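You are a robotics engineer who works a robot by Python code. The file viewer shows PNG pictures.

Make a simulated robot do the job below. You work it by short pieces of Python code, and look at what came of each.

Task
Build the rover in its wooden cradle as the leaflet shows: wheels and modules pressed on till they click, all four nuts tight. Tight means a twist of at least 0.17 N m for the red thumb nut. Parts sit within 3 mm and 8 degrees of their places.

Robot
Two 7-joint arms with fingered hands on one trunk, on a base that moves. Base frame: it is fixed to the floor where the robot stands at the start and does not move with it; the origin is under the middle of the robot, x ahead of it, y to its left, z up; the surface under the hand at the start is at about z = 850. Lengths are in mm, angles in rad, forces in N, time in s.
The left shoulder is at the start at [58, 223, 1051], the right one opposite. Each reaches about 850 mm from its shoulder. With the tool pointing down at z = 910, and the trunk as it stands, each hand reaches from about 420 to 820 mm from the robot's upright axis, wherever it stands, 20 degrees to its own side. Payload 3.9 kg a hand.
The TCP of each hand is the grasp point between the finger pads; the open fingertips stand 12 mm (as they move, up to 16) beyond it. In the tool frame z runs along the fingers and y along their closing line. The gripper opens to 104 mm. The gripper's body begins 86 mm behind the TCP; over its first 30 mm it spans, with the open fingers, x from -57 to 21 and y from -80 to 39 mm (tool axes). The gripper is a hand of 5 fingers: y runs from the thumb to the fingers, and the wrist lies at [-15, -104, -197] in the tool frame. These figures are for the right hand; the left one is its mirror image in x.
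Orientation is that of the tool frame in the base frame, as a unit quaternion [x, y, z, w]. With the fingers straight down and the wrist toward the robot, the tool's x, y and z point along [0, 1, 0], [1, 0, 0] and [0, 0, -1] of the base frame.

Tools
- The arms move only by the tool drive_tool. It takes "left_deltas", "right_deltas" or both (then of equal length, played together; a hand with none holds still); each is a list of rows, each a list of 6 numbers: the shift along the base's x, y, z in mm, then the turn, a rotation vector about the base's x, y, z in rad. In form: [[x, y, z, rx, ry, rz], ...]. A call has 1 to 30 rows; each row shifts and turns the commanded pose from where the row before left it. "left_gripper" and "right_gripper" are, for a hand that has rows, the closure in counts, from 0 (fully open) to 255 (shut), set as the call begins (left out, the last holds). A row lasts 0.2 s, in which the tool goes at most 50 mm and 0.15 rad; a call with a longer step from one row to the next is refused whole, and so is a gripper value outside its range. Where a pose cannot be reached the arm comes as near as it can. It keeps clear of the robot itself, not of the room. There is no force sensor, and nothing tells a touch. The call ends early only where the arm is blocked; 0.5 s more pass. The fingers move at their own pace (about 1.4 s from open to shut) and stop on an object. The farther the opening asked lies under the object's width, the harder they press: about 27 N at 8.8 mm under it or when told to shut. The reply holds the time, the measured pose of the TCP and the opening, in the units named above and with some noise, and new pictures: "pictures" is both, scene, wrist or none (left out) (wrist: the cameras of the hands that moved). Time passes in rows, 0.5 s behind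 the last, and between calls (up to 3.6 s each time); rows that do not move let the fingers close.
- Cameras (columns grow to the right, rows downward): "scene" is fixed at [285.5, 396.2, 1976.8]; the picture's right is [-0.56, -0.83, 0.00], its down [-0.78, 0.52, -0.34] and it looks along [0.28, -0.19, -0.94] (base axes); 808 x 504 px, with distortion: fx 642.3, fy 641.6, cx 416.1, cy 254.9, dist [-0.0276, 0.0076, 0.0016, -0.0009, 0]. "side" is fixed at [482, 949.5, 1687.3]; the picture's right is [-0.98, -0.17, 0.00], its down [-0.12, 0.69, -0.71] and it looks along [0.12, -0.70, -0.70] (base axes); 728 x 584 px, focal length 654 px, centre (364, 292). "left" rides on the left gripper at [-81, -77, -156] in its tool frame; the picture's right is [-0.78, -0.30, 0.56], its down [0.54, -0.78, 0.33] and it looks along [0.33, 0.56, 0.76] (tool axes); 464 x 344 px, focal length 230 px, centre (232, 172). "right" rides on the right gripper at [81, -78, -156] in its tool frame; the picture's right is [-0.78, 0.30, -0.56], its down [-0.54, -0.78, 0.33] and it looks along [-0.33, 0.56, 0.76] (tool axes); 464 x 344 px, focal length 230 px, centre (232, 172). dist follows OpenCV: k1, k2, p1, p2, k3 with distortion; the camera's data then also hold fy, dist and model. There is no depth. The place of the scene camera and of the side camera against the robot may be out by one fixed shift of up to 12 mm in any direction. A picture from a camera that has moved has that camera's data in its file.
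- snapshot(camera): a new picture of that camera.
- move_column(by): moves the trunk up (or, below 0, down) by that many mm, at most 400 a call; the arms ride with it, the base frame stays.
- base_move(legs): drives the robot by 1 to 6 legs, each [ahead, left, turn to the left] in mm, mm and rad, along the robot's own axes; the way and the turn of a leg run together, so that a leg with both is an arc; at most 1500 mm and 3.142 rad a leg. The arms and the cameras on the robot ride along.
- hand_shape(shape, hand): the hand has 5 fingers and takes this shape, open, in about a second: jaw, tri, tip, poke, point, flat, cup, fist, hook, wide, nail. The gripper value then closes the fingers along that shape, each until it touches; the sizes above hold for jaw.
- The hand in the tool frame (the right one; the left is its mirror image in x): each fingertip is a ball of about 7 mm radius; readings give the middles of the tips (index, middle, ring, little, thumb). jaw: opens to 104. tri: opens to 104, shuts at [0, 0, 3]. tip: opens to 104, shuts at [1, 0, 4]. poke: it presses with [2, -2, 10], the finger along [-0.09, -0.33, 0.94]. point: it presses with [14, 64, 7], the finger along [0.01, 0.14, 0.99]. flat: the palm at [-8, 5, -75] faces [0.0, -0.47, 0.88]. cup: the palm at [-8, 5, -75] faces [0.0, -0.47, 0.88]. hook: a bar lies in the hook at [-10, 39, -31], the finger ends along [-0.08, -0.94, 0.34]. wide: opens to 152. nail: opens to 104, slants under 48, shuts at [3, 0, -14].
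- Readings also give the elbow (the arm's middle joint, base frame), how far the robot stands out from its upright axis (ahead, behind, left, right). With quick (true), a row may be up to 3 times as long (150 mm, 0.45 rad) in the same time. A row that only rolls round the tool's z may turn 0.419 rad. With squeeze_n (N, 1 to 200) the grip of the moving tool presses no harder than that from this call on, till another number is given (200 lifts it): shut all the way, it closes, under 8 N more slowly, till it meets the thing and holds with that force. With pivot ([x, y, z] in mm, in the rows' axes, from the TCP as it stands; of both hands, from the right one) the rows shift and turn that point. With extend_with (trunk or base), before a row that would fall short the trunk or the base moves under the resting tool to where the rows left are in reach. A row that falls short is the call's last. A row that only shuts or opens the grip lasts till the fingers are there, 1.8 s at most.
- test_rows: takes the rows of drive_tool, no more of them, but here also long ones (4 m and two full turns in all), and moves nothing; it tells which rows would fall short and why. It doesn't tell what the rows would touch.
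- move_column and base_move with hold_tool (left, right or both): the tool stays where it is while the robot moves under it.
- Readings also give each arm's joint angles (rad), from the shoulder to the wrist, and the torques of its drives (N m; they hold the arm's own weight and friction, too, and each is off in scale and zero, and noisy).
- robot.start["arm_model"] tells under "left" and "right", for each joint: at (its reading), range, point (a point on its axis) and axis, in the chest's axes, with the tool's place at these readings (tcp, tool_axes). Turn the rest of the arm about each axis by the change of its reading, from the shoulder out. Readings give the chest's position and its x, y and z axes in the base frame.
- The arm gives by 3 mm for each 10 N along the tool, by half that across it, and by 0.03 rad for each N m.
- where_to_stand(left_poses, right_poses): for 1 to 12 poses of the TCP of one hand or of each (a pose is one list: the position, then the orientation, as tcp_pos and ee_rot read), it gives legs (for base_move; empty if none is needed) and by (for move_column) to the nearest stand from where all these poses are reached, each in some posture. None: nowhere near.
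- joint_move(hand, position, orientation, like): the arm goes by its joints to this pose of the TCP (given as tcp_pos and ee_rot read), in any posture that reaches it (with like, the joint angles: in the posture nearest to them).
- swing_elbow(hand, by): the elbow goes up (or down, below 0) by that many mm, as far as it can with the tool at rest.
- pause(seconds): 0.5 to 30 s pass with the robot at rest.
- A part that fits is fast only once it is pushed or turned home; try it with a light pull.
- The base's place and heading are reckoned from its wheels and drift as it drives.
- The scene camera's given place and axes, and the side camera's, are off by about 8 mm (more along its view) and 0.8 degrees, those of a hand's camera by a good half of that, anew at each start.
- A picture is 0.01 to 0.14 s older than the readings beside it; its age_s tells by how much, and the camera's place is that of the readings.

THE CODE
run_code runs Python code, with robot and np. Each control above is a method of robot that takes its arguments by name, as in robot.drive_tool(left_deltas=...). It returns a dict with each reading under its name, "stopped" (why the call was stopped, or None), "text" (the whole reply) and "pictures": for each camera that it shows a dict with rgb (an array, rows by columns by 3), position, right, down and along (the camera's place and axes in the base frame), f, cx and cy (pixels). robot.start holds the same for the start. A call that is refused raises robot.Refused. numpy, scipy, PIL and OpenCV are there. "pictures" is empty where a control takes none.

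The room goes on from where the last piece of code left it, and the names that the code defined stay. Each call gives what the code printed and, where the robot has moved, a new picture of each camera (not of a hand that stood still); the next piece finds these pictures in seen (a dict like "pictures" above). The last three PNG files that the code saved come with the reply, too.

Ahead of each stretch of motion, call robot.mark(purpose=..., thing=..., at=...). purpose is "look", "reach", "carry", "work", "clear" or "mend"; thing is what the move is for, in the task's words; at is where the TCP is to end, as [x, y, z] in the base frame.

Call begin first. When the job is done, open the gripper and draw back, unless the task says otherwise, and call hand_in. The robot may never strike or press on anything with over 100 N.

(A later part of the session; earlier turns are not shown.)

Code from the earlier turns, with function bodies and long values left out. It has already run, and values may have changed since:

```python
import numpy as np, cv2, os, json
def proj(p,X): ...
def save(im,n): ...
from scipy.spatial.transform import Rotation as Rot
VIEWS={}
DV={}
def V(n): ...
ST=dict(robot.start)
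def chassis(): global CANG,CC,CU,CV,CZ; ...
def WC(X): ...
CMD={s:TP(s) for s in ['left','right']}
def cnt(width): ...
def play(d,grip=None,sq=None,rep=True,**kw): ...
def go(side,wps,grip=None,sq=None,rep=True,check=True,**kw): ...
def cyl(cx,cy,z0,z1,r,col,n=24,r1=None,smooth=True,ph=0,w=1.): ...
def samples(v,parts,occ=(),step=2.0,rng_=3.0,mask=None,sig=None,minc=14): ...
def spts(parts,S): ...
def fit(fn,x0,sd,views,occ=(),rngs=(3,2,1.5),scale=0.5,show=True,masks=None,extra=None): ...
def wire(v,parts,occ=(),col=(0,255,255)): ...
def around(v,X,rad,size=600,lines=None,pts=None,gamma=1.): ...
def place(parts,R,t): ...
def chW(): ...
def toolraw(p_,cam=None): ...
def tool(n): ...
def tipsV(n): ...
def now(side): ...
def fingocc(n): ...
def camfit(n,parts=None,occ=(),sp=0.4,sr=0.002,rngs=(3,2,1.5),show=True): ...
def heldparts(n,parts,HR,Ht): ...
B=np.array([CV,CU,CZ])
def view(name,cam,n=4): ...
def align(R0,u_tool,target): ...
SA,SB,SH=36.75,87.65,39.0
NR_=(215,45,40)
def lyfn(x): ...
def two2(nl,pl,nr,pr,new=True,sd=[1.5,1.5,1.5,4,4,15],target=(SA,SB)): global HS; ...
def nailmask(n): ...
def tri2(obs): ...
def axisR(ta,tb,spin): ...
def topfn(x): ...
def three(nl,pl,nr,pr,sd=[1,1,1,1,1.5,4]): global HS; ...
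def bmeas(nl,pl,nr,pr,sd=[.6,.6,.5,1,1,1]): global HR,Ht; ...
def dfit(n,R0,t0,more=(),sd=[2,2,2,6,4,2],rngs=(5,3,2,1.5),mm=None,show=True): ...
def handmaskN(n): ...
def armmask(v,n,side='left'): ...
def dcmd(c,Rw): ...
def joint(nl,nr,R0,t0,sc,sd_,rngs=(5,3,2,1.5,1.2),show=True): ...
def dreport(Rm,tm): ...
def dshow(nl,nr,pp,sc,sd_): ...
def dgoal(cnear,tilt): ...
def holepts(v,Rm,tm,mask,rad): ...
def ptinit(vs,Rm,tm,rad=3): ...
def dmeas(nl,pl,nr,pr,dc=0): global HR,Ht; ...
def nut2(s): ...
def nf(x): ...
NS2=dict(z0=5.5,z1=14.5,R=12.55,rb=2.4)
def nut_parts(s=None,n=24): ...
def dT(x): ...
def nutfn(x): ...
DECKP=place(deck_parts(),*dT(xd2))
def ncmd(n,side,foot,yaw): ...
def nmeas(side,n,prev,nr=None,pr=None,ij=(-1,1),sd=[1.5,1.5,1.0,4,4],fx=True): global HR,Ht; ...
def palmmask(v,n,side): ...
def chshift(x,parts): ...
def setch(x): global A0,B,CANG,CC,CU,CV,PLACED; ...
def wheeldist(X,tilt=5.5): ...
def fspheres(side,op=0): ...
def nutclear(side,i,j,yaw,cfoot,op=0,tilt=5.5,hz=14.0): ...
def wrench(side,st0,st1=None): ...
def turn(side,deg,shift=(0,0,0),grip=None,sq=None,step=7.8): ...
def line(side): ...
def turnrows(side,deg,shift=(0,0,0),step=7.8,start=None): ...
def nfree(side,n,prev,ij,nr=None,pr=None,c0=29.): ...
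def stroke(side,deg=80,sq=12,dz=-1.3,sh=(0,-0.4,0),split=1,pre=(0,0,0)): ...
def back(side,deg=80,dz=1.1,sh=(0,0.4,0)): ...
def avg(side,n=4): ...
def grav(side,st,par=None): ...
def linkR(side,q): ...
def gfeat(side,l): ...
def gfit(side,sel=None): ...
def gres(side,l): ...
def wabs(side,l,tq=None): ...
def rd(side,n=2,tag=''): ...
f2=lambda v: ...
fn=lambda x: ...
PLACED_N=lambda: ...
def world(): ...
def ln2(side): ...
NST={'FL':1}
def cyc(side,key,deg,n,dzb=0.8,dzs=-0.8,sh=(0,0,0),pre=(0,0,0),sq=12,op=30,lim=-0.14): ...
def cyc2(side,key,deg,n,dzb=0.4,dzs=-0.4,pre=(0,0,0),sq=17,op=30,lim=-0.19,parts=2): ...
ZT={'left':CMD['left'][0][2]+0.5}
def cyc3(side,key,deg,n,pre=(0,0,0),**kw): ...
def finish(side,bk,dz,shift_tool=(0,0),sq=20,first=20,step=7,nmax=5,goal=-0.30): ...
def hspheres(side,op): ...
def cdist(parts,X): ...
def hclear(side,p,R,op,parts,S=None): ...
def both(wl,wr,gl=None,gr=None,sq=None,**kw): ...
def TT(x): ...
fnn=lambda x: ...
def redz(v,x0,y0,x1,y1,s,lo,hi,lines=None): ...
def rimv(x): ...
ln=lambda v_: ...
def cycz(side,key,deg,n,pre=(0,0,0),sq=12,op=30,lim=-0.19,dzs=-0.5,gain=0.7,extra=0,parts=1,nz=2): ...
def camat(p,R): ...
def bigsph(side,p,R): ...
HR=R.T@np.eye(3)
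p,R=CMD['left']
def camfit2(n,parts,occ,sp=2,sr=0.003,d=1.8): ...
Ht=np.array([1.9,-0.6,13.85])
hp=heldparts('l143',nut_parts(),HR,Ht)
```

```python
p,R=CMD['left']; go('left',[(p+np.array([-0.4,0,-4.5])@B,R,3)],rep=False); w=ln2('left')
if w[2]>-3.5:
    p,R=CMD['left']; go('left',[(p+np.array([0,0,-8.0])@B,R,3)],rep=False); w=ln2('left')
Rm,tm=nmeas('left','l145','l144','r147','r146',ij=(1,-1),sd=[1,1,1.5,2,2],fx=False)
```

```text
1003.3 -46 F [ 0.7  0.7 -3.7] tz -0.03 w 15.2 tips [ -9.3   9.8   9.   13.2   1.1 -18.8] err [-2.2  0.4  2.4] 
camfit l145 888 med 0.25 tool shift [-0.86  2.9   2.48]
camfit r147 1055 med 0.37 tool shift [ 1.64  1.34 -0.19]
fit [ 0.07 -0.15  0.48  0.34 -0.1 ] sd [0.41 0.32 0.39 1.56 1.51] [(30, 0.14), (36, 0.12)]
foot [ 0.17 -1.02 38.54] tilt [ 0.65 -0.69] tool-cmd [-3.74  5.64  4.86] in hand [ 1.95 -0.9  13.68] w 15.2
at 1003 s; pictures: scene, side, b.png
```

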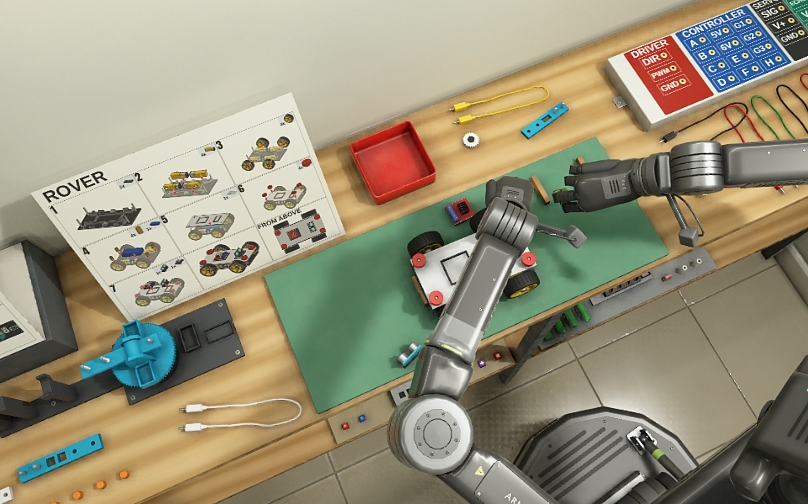

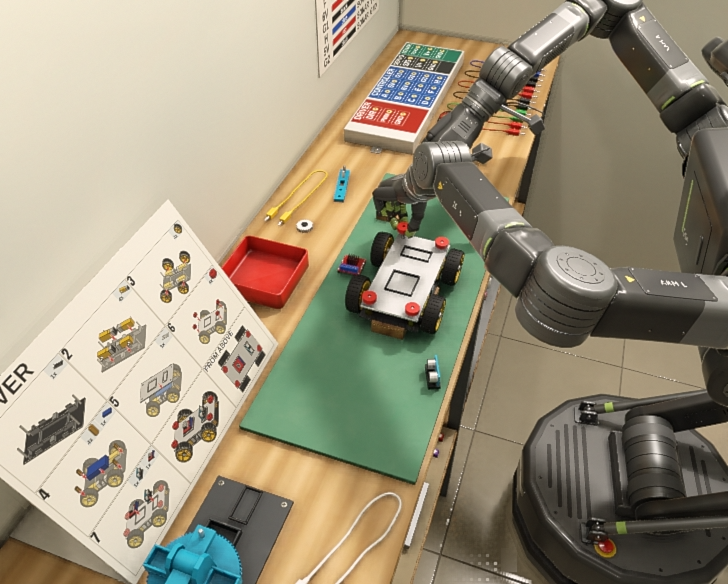

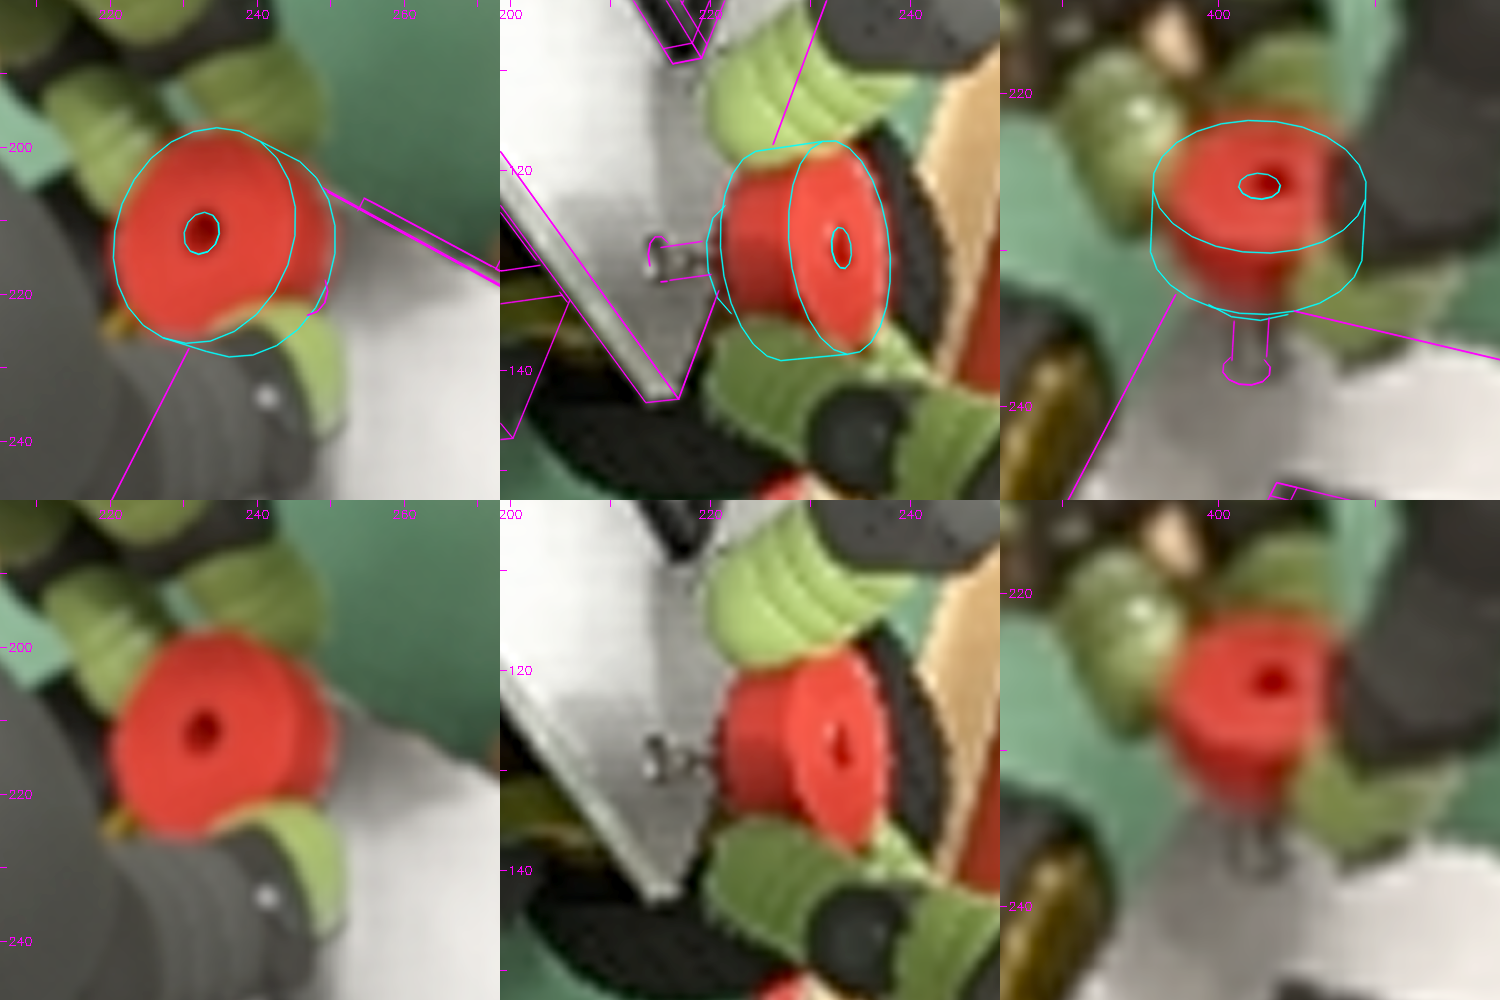

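```python
p,R=CMD['left']; go('left',[(p+np.array([-0.1,1.3,0.7])@B,R,2)],rep=False); w=ln2('left')
Rm,tm=nmeas('left','l146','l145','r148','r147',ij=(1,-1),sd=[1,1,1.5,2,2],fx=False)
```

```text
1004.0 -46 F [-0.7  1.3 -4.2] tz -0.05 w 15.3 tips [ -9.3   9.8   9.   13.2   1.1 -18.8] err [-2.4 -0.8  1.5] 
camfit l146 882 med 0.25 tool shift [-0.85  2.83  2.51]
camfit r148 1060 med 0.35 tool shift [ 1.63  1.29 -0.26]
fit [ 0.05  0.01 -0.06  0.49 -0.54] sd [0.41 0.33 0.39 1.57 1.52] [(30, 0.12), (36, 0.13)]
foot [ 0.01 -0.95 38.37] tilt [ 0.07 -1.17] tool-cmd [-3.94  4.32  4.05] in hand [ 2.11 -0.84 13.73] w 15.3
at 1004 s; pictures: scene, side, b.png
```

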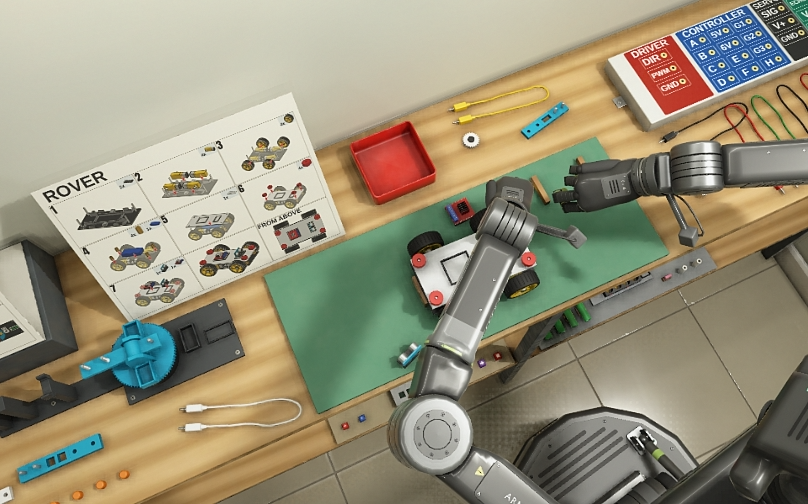

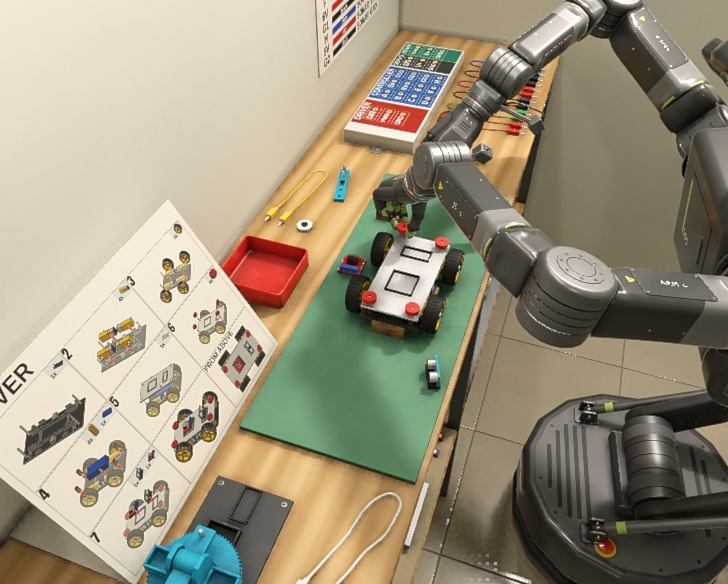

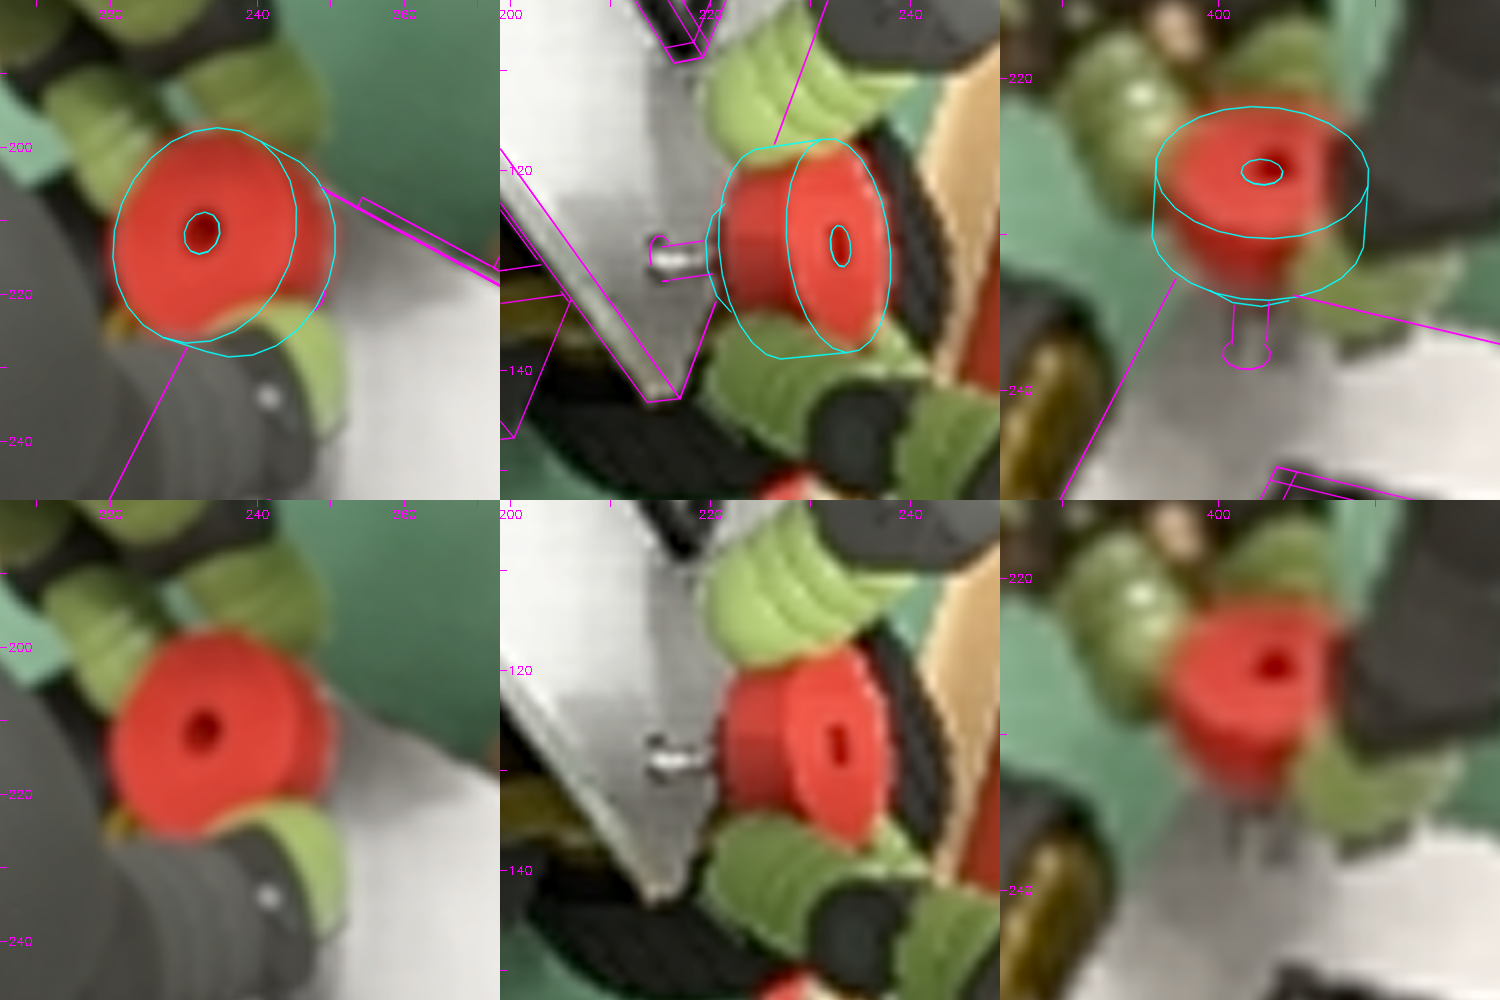

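```python
p,R=CMD['left']; go('left',[(p+np.array([0,0.2,1.3])@B,R,2)],rep=False); w=ln2('left')
Rm,tm=nmeas('left','l147','l146','r149','r148',ij=(1,-1),sd=[1,1,1.5,2,2],fx=False)
```

```text
1004.9 -46 F [-0.5  0.2 -1.7] tz -0.03 w 15.3 tips [ -9.3   9.8   9.   13.2   0.4 -19. ] err [-2.   1.1  0.8] 
camfit l147 915 med 0.24 tool shift [-1.62  2.56  2.44]
camfit r149 1052 med 0.36 tool shift [ 1.65  1.29 -0.3 ]
fit [ 0.02  0.01 -0.43  0.03  0.06] sd [0.41 0.33 0.4  1.62 1.54] [(29, 0.1), (35, 0.13)]
foot [-0.36  0.72 38.47] tilt [ 0.31 -1.17] tool-cmd [-4.28  5.78  3.28] in hand [ 2.13 -0.84 14.16] w 15.3
at 1005 s; pictures: scene, side, b.png
```

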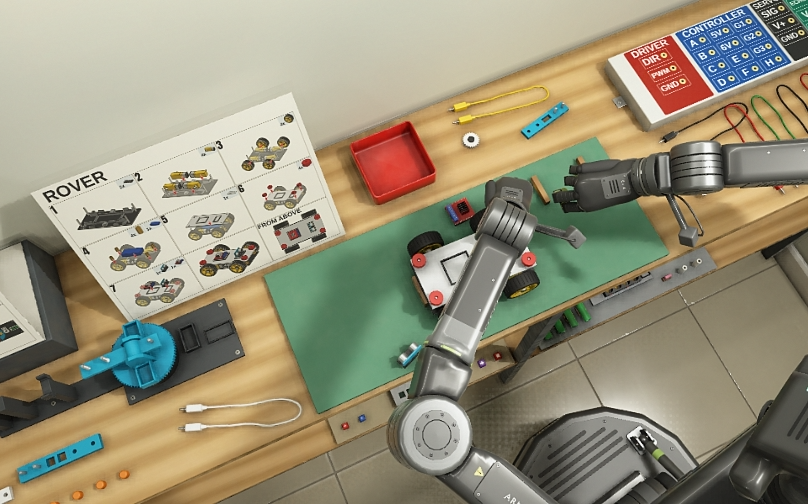

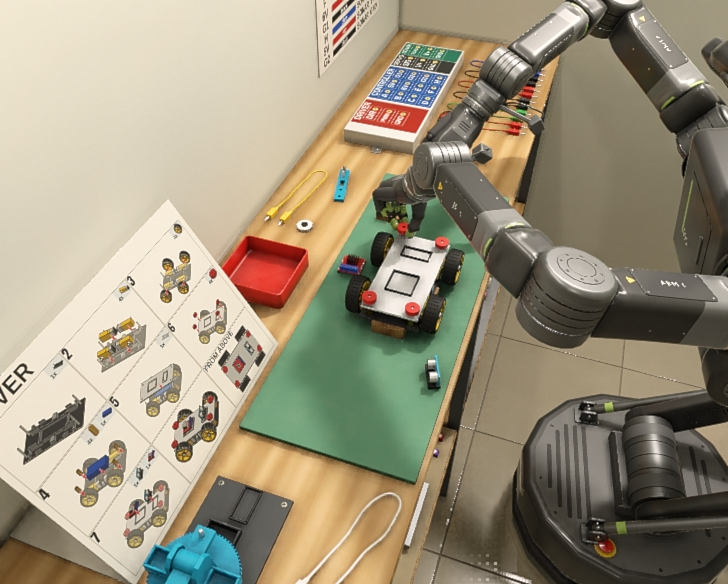

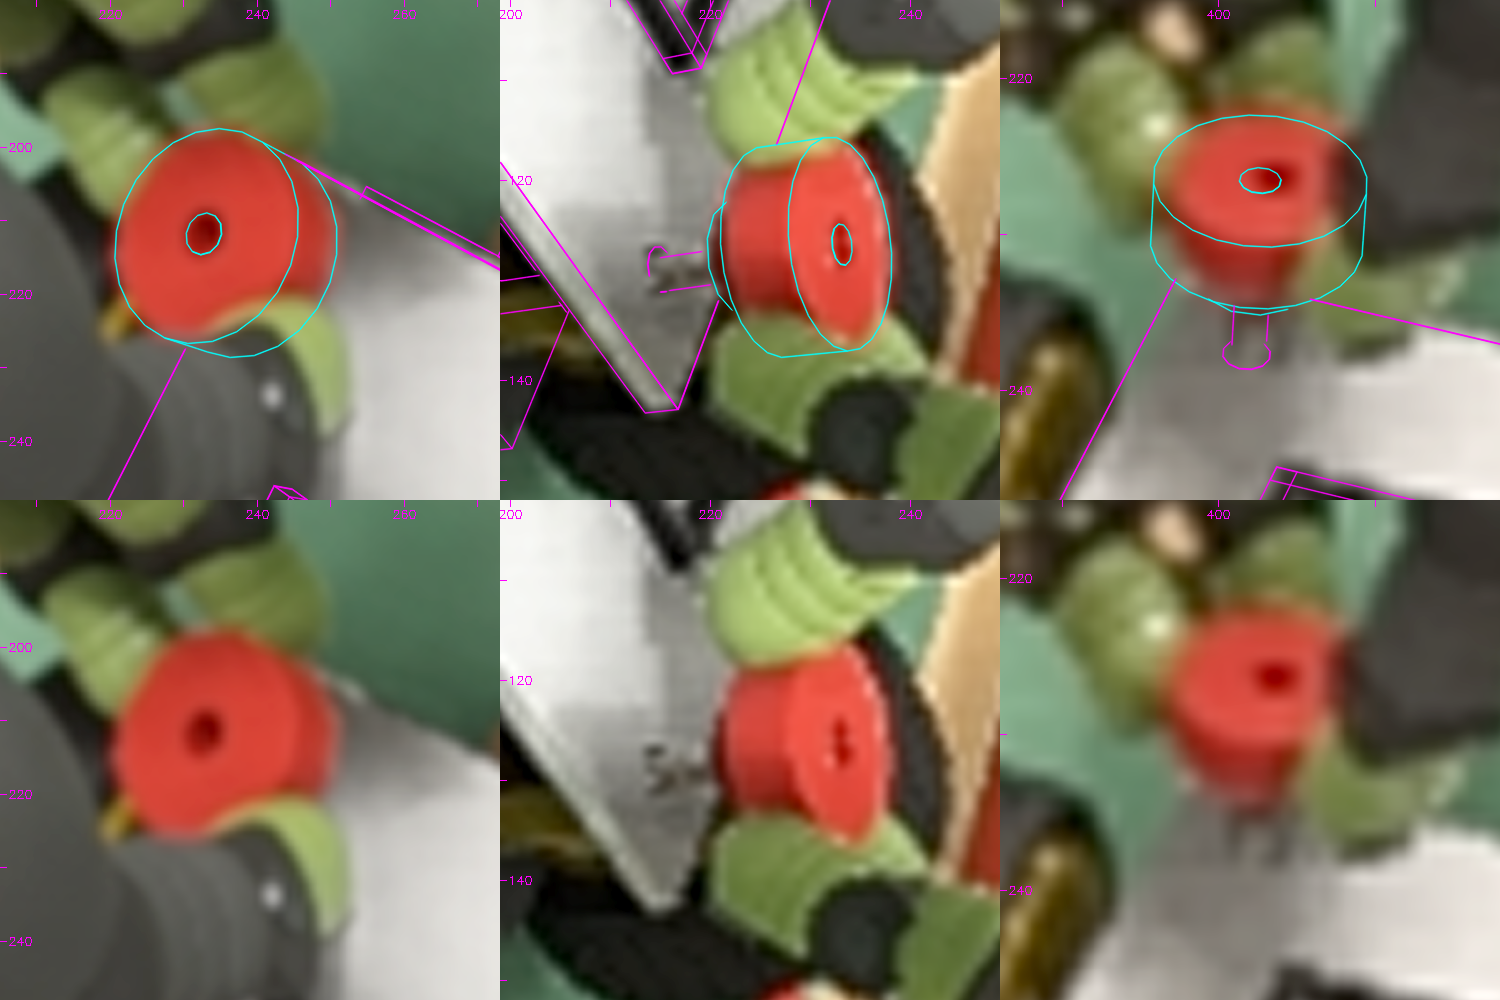

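```python
view('l148','left',14); DV['l148']=DV['l147'].copy(); view('r150','right',14); DV['r150']=DV['r149'].copy()
n='l148'; hp=heldparts(n,nut_parts(),HR,Ht)
vl=camfit(n,parts=world(),occ=fingocc(n)+hp,sp=1,sr=0.002); vr=camfit('r150',parts=world(),occ=fingocc(n)+hp,sp=1,sr=0.002)
p,R=tool(n); Rw=align(np.eye(3),np.array([0,0,1.]),CZ); mid=p+R@Ht+[0,0,10]
def nut12(ph): return [cyl(0,0,0,5.5,6.6,NR_,12,w=.3),cyl(0,0,5.5,14.5,12.62,NR_,12,smooth=True,ph=np.radians(ph)),cyl(0,0,14.5,14.52,NS2['rb'],(70,10,10),12,w=1.5)]
def TT(x): Rm=Rot.from_rotvec(np.radians(np.r_[x[3:5],0]@B)).as_matrix(); return Rm,mid+x[:3]@B-10*Rm[:,2]
f12=lambda x:place(nut12(x[5]),*TT(x))
print(NS2)
for ph in (0,7.5,15,22.5):
    x=fit(f12,[0,0,0,0,0,ph],[1.5,1.5,1.5,8,8,6],[vl,vr],occ=fingocc(n)+world(),rngs=(2,1.5,1.5)); Rm,tm=TT(x); print('   foot',WC(tm)-[SA,-SB,0],'tilt',np.degrees(B@Rm[:,2])[:2])
ln=lambda v_:wire(v_,f12(x))+wire(v_,chW()+DECKP,f12(x),col=(255,0,255))
save(np.vstack([np.hstack([around(v_,tm+[0,0,3],22,800,lines=ln(v_),gamma=.7) for v_ in (vl,vr)]),np.hstack([around(v_,tm+[0,0,3],22,800,gamma=.7) for v_ in (vl,vr)])]),'b.png')
```

```text
camfit l148 904 med 0.24 tool shift [-1.6   2.52  2.25]
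camfit r150 1031 med 0.37 tool shift [1.27 1.02 0.05]
{'z0': 5.5, 'z1': 14.5, 'R': 12.55, 'rb': 2.4}
fit [-0.1  -0.26  0.24  1.05  0.84 -0.67] sd [0.49 0.38 0.41 2.69 2.65 5.46] [(32, 0.13), (36, 0.13)]
   foot [-0.58  0.63 38.53] tilt [ 0.84 -1.05]
fit [-0.06 -0.26  0.25  0.77  0.52  7.31] sd [0.48 0.37 0.41 2.63 2.77 5.48] [(30, 0.15), (36, 0.13)]
   foot [-0.48  0.58 38.53] tilt [ 0.52 -0.77]
fit [-0.11 -0.26  0.26  1.16  0.6  15.56] sd [0.46 0.38 0.42 2.89 2.68 5.38] [(31, 0.12), (35, 0.14)]
   foot [-0.55  0.65 38.54] tilt [ 0.6  -1.16]
fit [-0.07 -0.26  0.24  1.05  0.65 22.72] sd [0.47 0.38 0.41 2.86 2.78 5.42] [(33, 0.15), (33, 0.13)]
   foot [-0.52  0.63 38.53] tilt [ 0.65 -1.05]
at 1005 s; pictures: b.png
```

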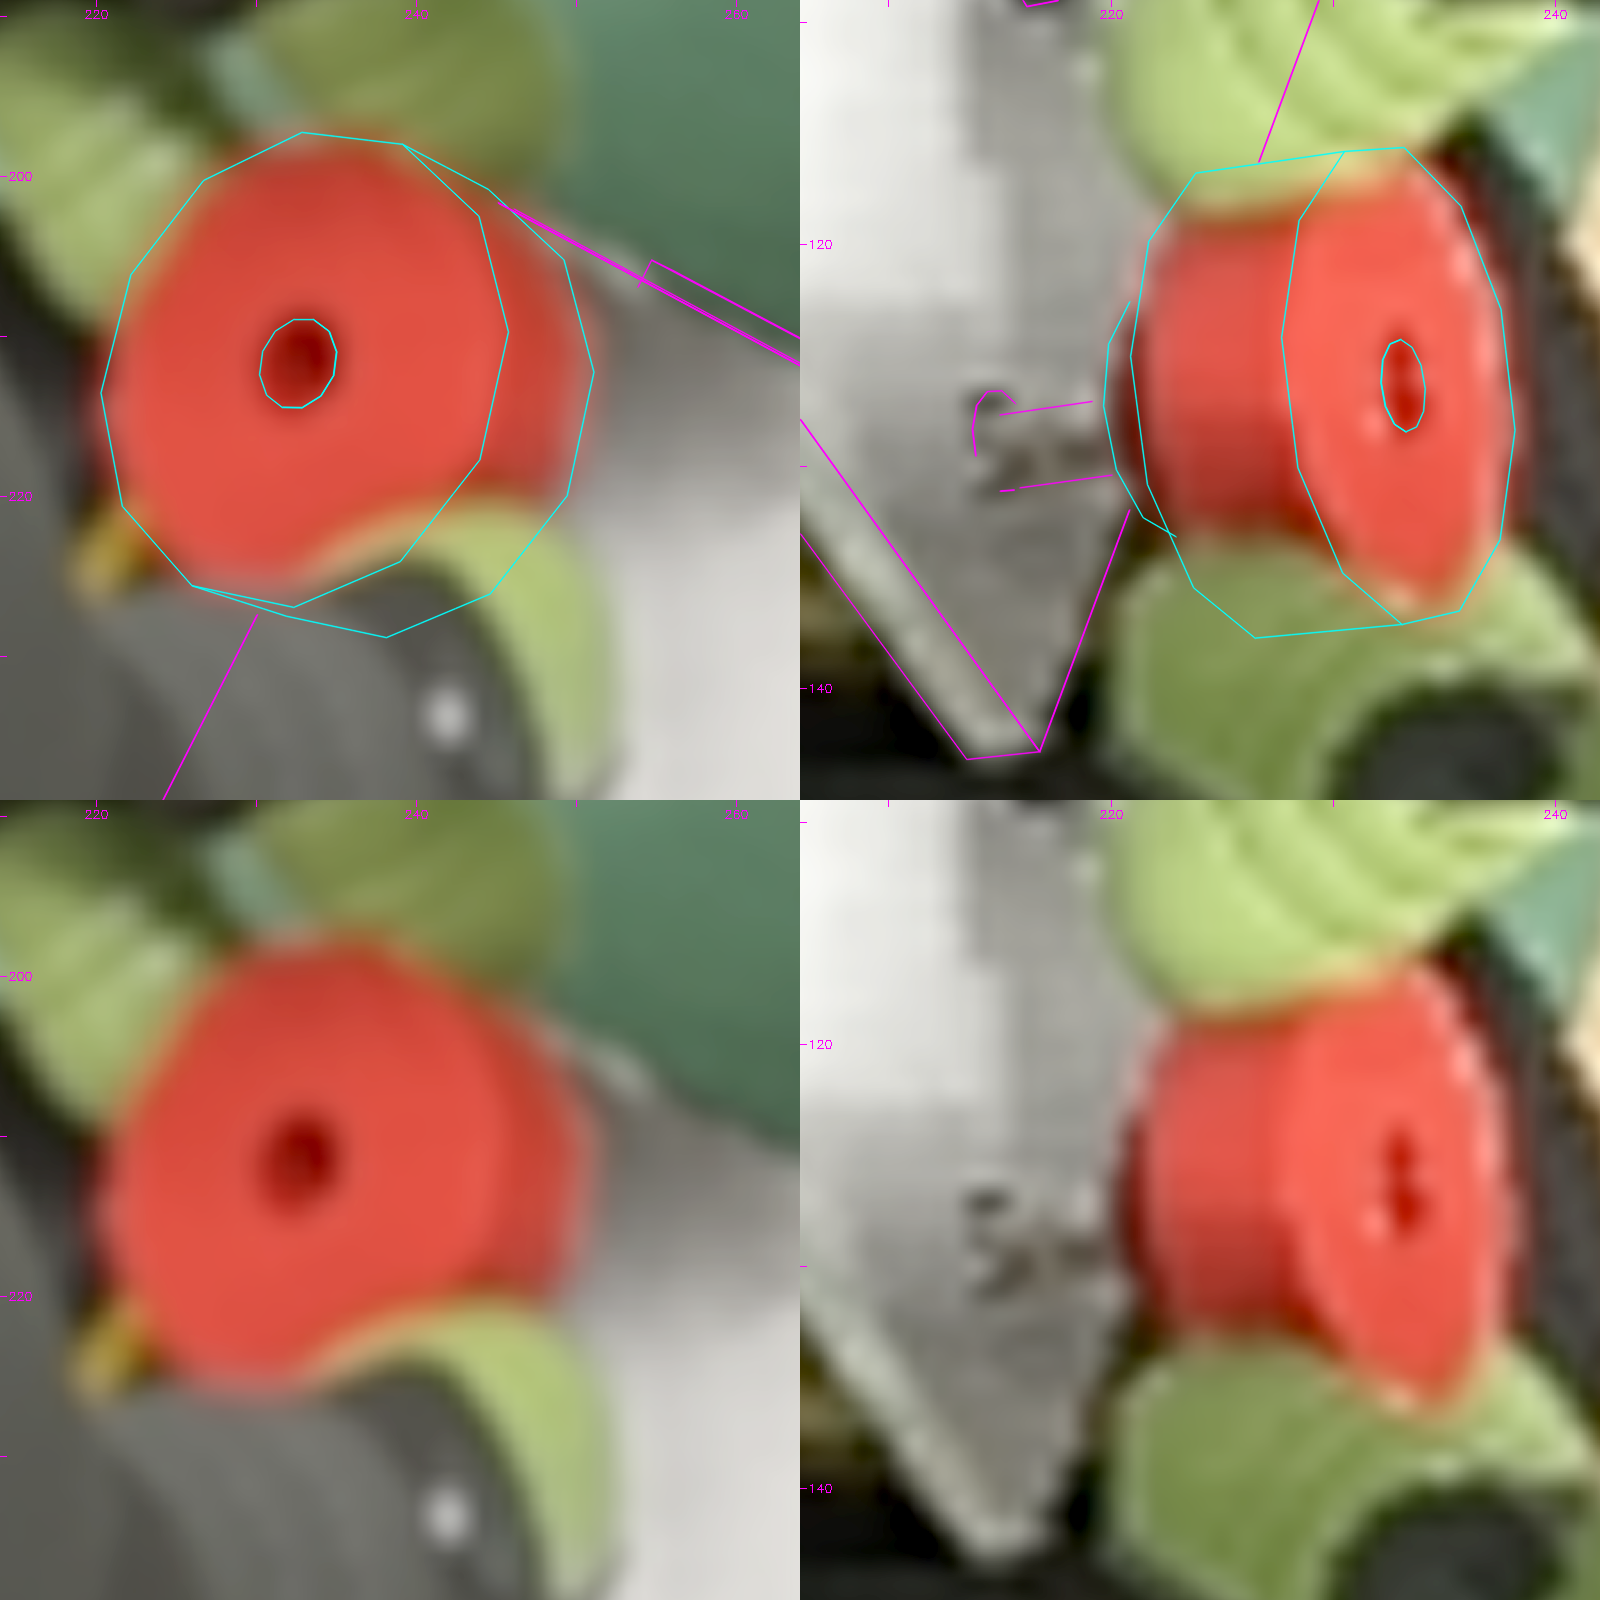

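```python
p,R=CMD['left']; go('left',[(p+np.array([1.4,-0.6,-0.3])@B,R,3)],rep=False); w=ln2('left')
Rm,tm=nmeas('left','l149','l148','r151','r150',ij=(1,-1),sd=[1,1,1.5,2,2],fx=False)
```

```text
1006.1 -46 F [-0.  -0.1  0. ] tz 0.03 w 15.3 tips [ -9.3   9.8   9.   13.2   0.4 -19. ] err [-2.6  1.6 -0.2] 
camfit l149 969 med 0.24 tool shift [-1.12  2.64  3.29]
camfit r151 1055 med 0.35 tool shift [ 1.82  1.48 -0.49]
fit [-0.07  0.03 -0.14 -0.41  0.51] sd [0.43 0.34 0.4  1.62 1.55] [(27, 0.08), (35, 0.12)]
foot [ 0.77  0.82 37.8 ] tilt [ 0.82 -0.83] tool-cmd [-4.39  6.51  3.04] in hand [ 2.01 -0.94 14.3 ] w 15.3
at 1006 s; pictures: scene, side, b.png
```

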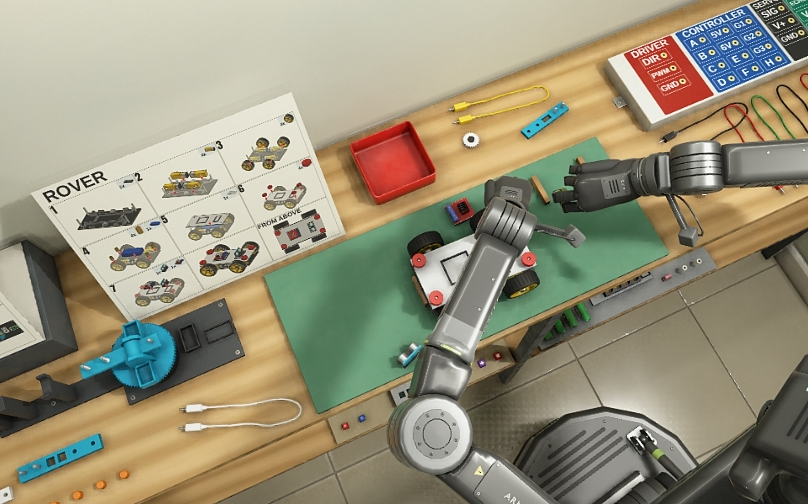

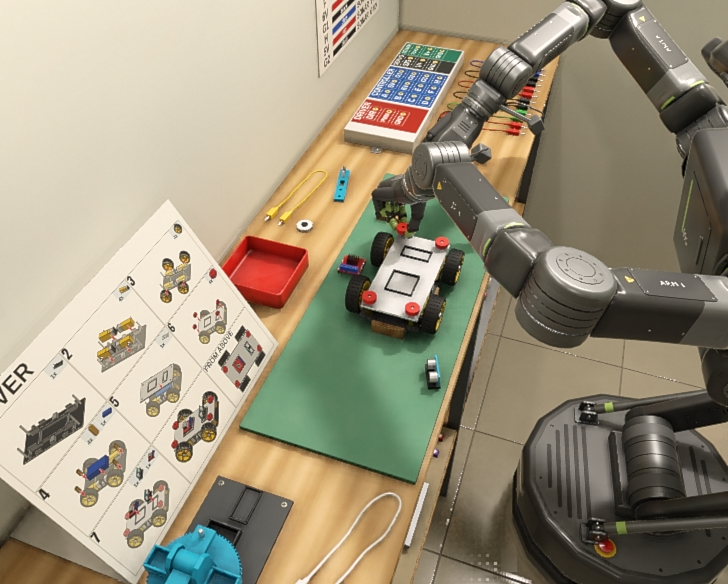

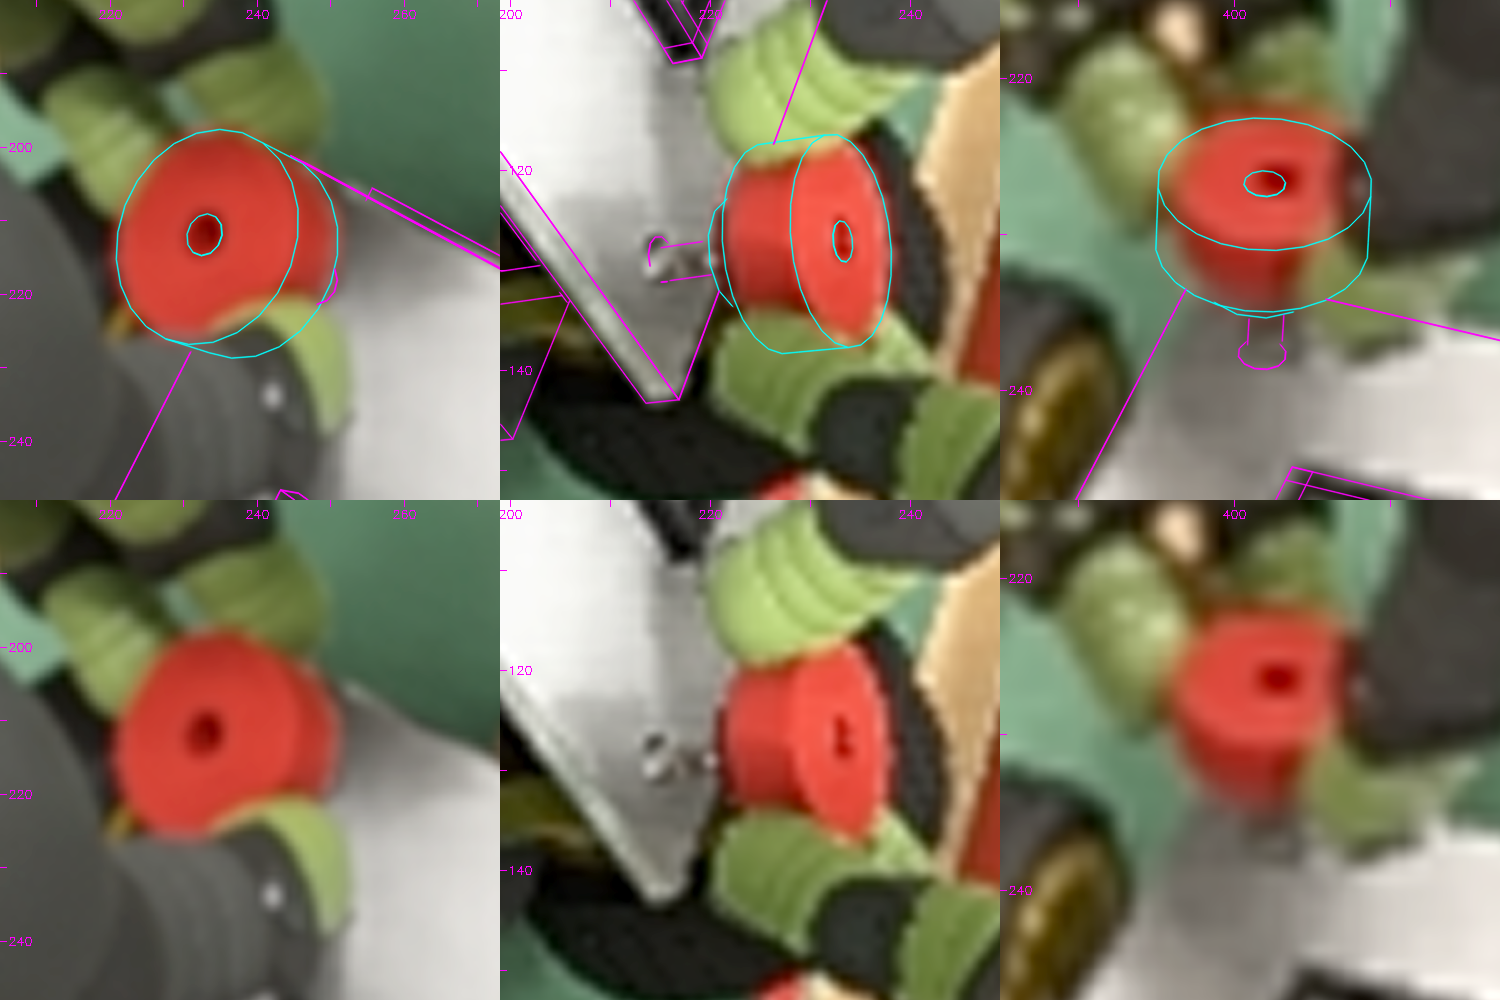

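```python
p,R=CMD['left']; go('left',[(p+np.array([0,-0.2,-3.5])@B,R,2)],rep=False); w=ln2('left')
if w[2]>-3.3:
    p,R=CMD['left']; go('left',[(p+np.array([0,0,-6.0])@B,R,3)],rep=False); w=ln2('left')
Rm,tm=nmeas('left','l150','l149','r152','r151',ij=(1,-1),sd=[1,1,1.5,2,2],fx=False)
```

```text
1007.0 -46 F [-0.8 -1.9 -0.7] tz 0.06 w 15.3 tips [ -9.3   9.8   9.   13.2   0.4 -19. ] err [-3.2  1.2  0.1] 
1007.9 -46 F [ 0.4 -2.2 -1.9] tz -0.02 w 15.3 tips [ -9.3   9.8   9.   13.2   0.4 -19. ] err [-2.9  1.6  1.6] 
camfit l150 933 med 0.25 tool shift [-1.07  2.41  2.43]
camfit r152 1044 med 0.37 tool shift [ 2.13  1.78 -0.91]
fit [ 0.07  0.55  0.11 -0.13 -0.63] sd [0.46 0.34 0.46 1.71 1.6 ] [(27, 0.13), (35, 0.24)]
foot [ 0.77  0.89 29.38] tilt [ 0.1  -0.64] tool-cmd [-4.59  6.26  4.01] in hand [ 2.54 -1.11 14.19] w 15.3
at 1008 s; pictures: scene, left, side, b.png
```

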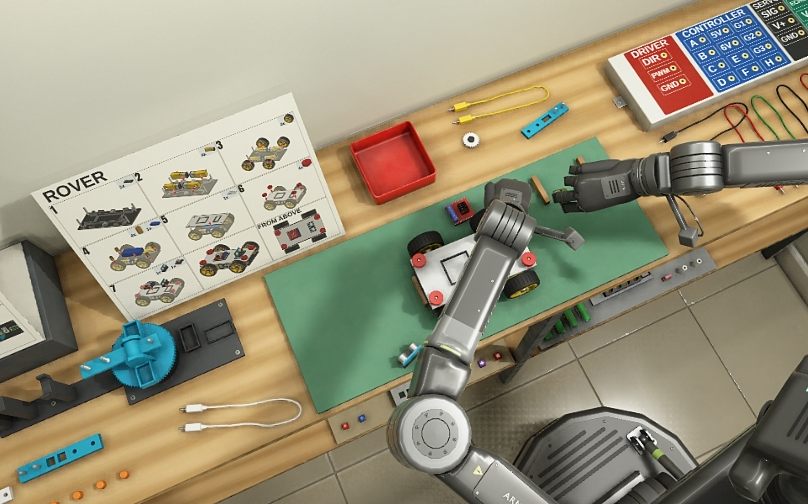

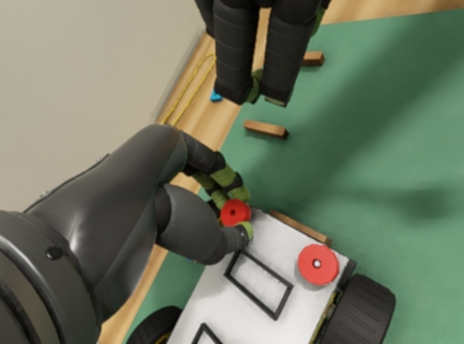

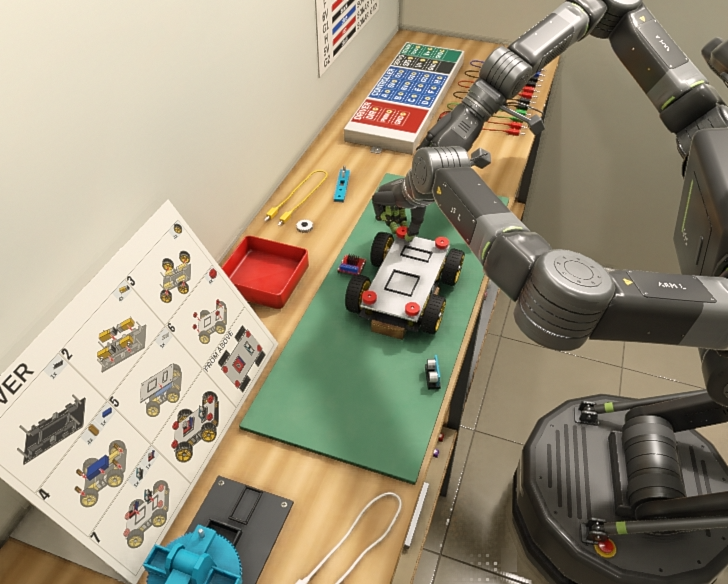

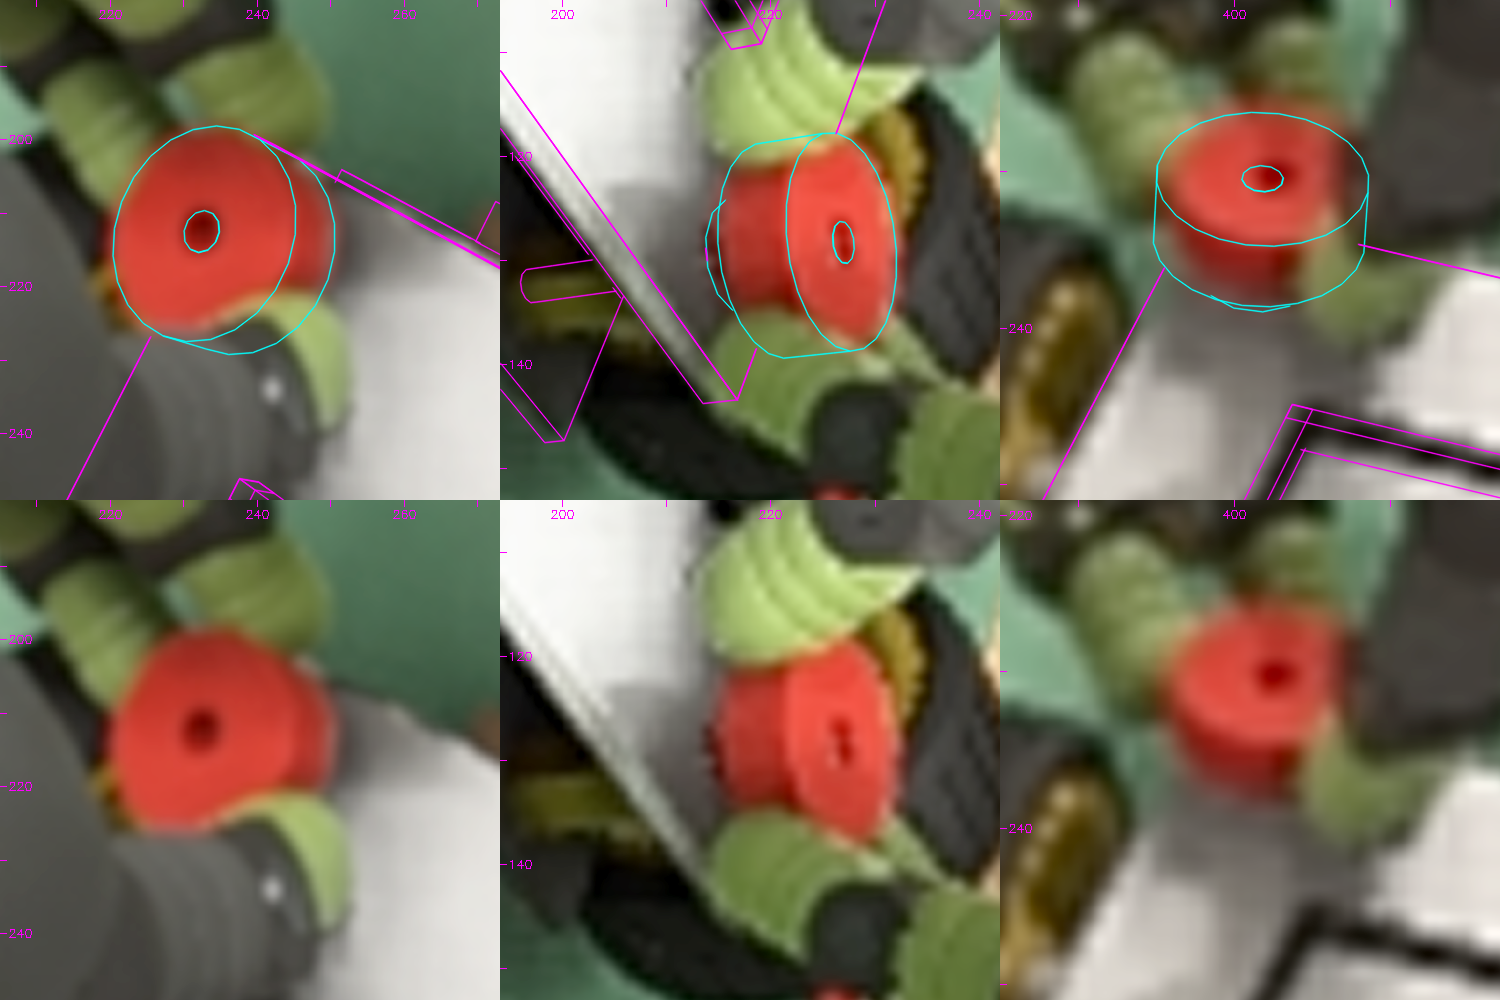

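```python
Ht=np.array([2.2,-1.0,14.0]); ZT['left']=now('left')[0][2]-0.3
robot.mark(purpose='work',thing='red thumb nut',at=[float(v) for v in CMD['left'][0]])
turn('left',-36,shift=np.array([0,0.5,-0.7])@B,step=8.4); ln2('left')
turn('left',-36,shift=(0,0,-0.3),step=8.4); ln2('left'); NST['FR']=1
p,R=CMD['left']; Hn=np.array([0.0,1.6,14.0]); pre=B@(R@(Ht-Hn)); pre[2]=0; print(pre,ST['left_joint angles'])
# shift the hand so the nut lies at its closing centre while the fingers open
play({'left':np.array([np.r_[pre@B*0.3+[0,0,0.8],0,0,0],np.r_[pre@B*0.7+[0,0,0.5],0,0,0]])},{'left':cnt(28)},rep=False); Ht=Hn
cycz('left','FR',72,2,op=28)
x=nfree('left','l151','l150',(1,-1),'r153','r152',c0=29.0)
T=np.array([WC(t) for t in tipsV('l151')[[0,1,4]]]); print(T-[SA,-SB,0],wheeldist(T)-7,ST['left_joint angles'])
```

```text
1009.4 -82 F [ 0.5 -0.7 -3. ] tz -0.02 w 14.8 tips [ -9.3   9.8   9.   13.2   0.4 -19. ] err [-1.8  1.6  2.6] 
1010.7 -118 F [ 3.  -0.3 -4. ] tz -0.03 w 14.7 tips [ -9.3   9.8   9.   13.2   0.4 -19. ] err [-2.6  1.6  1.7] 
[2.9  1.78 0.  ] [1.822, 0.009, -1.401, 0.52, 2.121, -1.695, -1.463]
2 back F [ 0.4 -0.6 -1.4] 0.05 [-1.3  1.8 -0.7] | 1017.3 -118 F [ 2.5  0.1 -0.6] tz -0.08 w 17.0 tips [ -8.9  15.4   9.2  13.    0.1 -17.2] err [-1.2  2.2  1. ] 
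3 back F [0.4 0.3 0.4] 0.06 [-1.5  1.1 -0.6] | 1024.1 -118 F [ 3.2 -1.  -1.2] tz -0.05 w 17.9 tips [-10.4  12.6   8.8  15.1   0.1 -17.4] err [-1.7  1.4 -0.4] 
fit [ 0.31 -0.   30.63 -0.03  0.49] sd [0.35 0.34 0.77 0.96 0.96] [(2, 0.32), (11, 0.54), (20, 0.63), (30, 0.52)]
nut in tool [-1.    2.84 10.72] tool-cmd [-3.64  6.06  1.21]
[[-11.61  -6.18  38.36]
 [  5.78 -14.68  38.01]
 [  7.91  18.89  37.69]] [26.61 15.54  5.68] [1.819, -0.016, -1.408, 0.457, 2.126, -1.707, -1.496]
at 1024 s; pictures: scene, left, side, b.png
```

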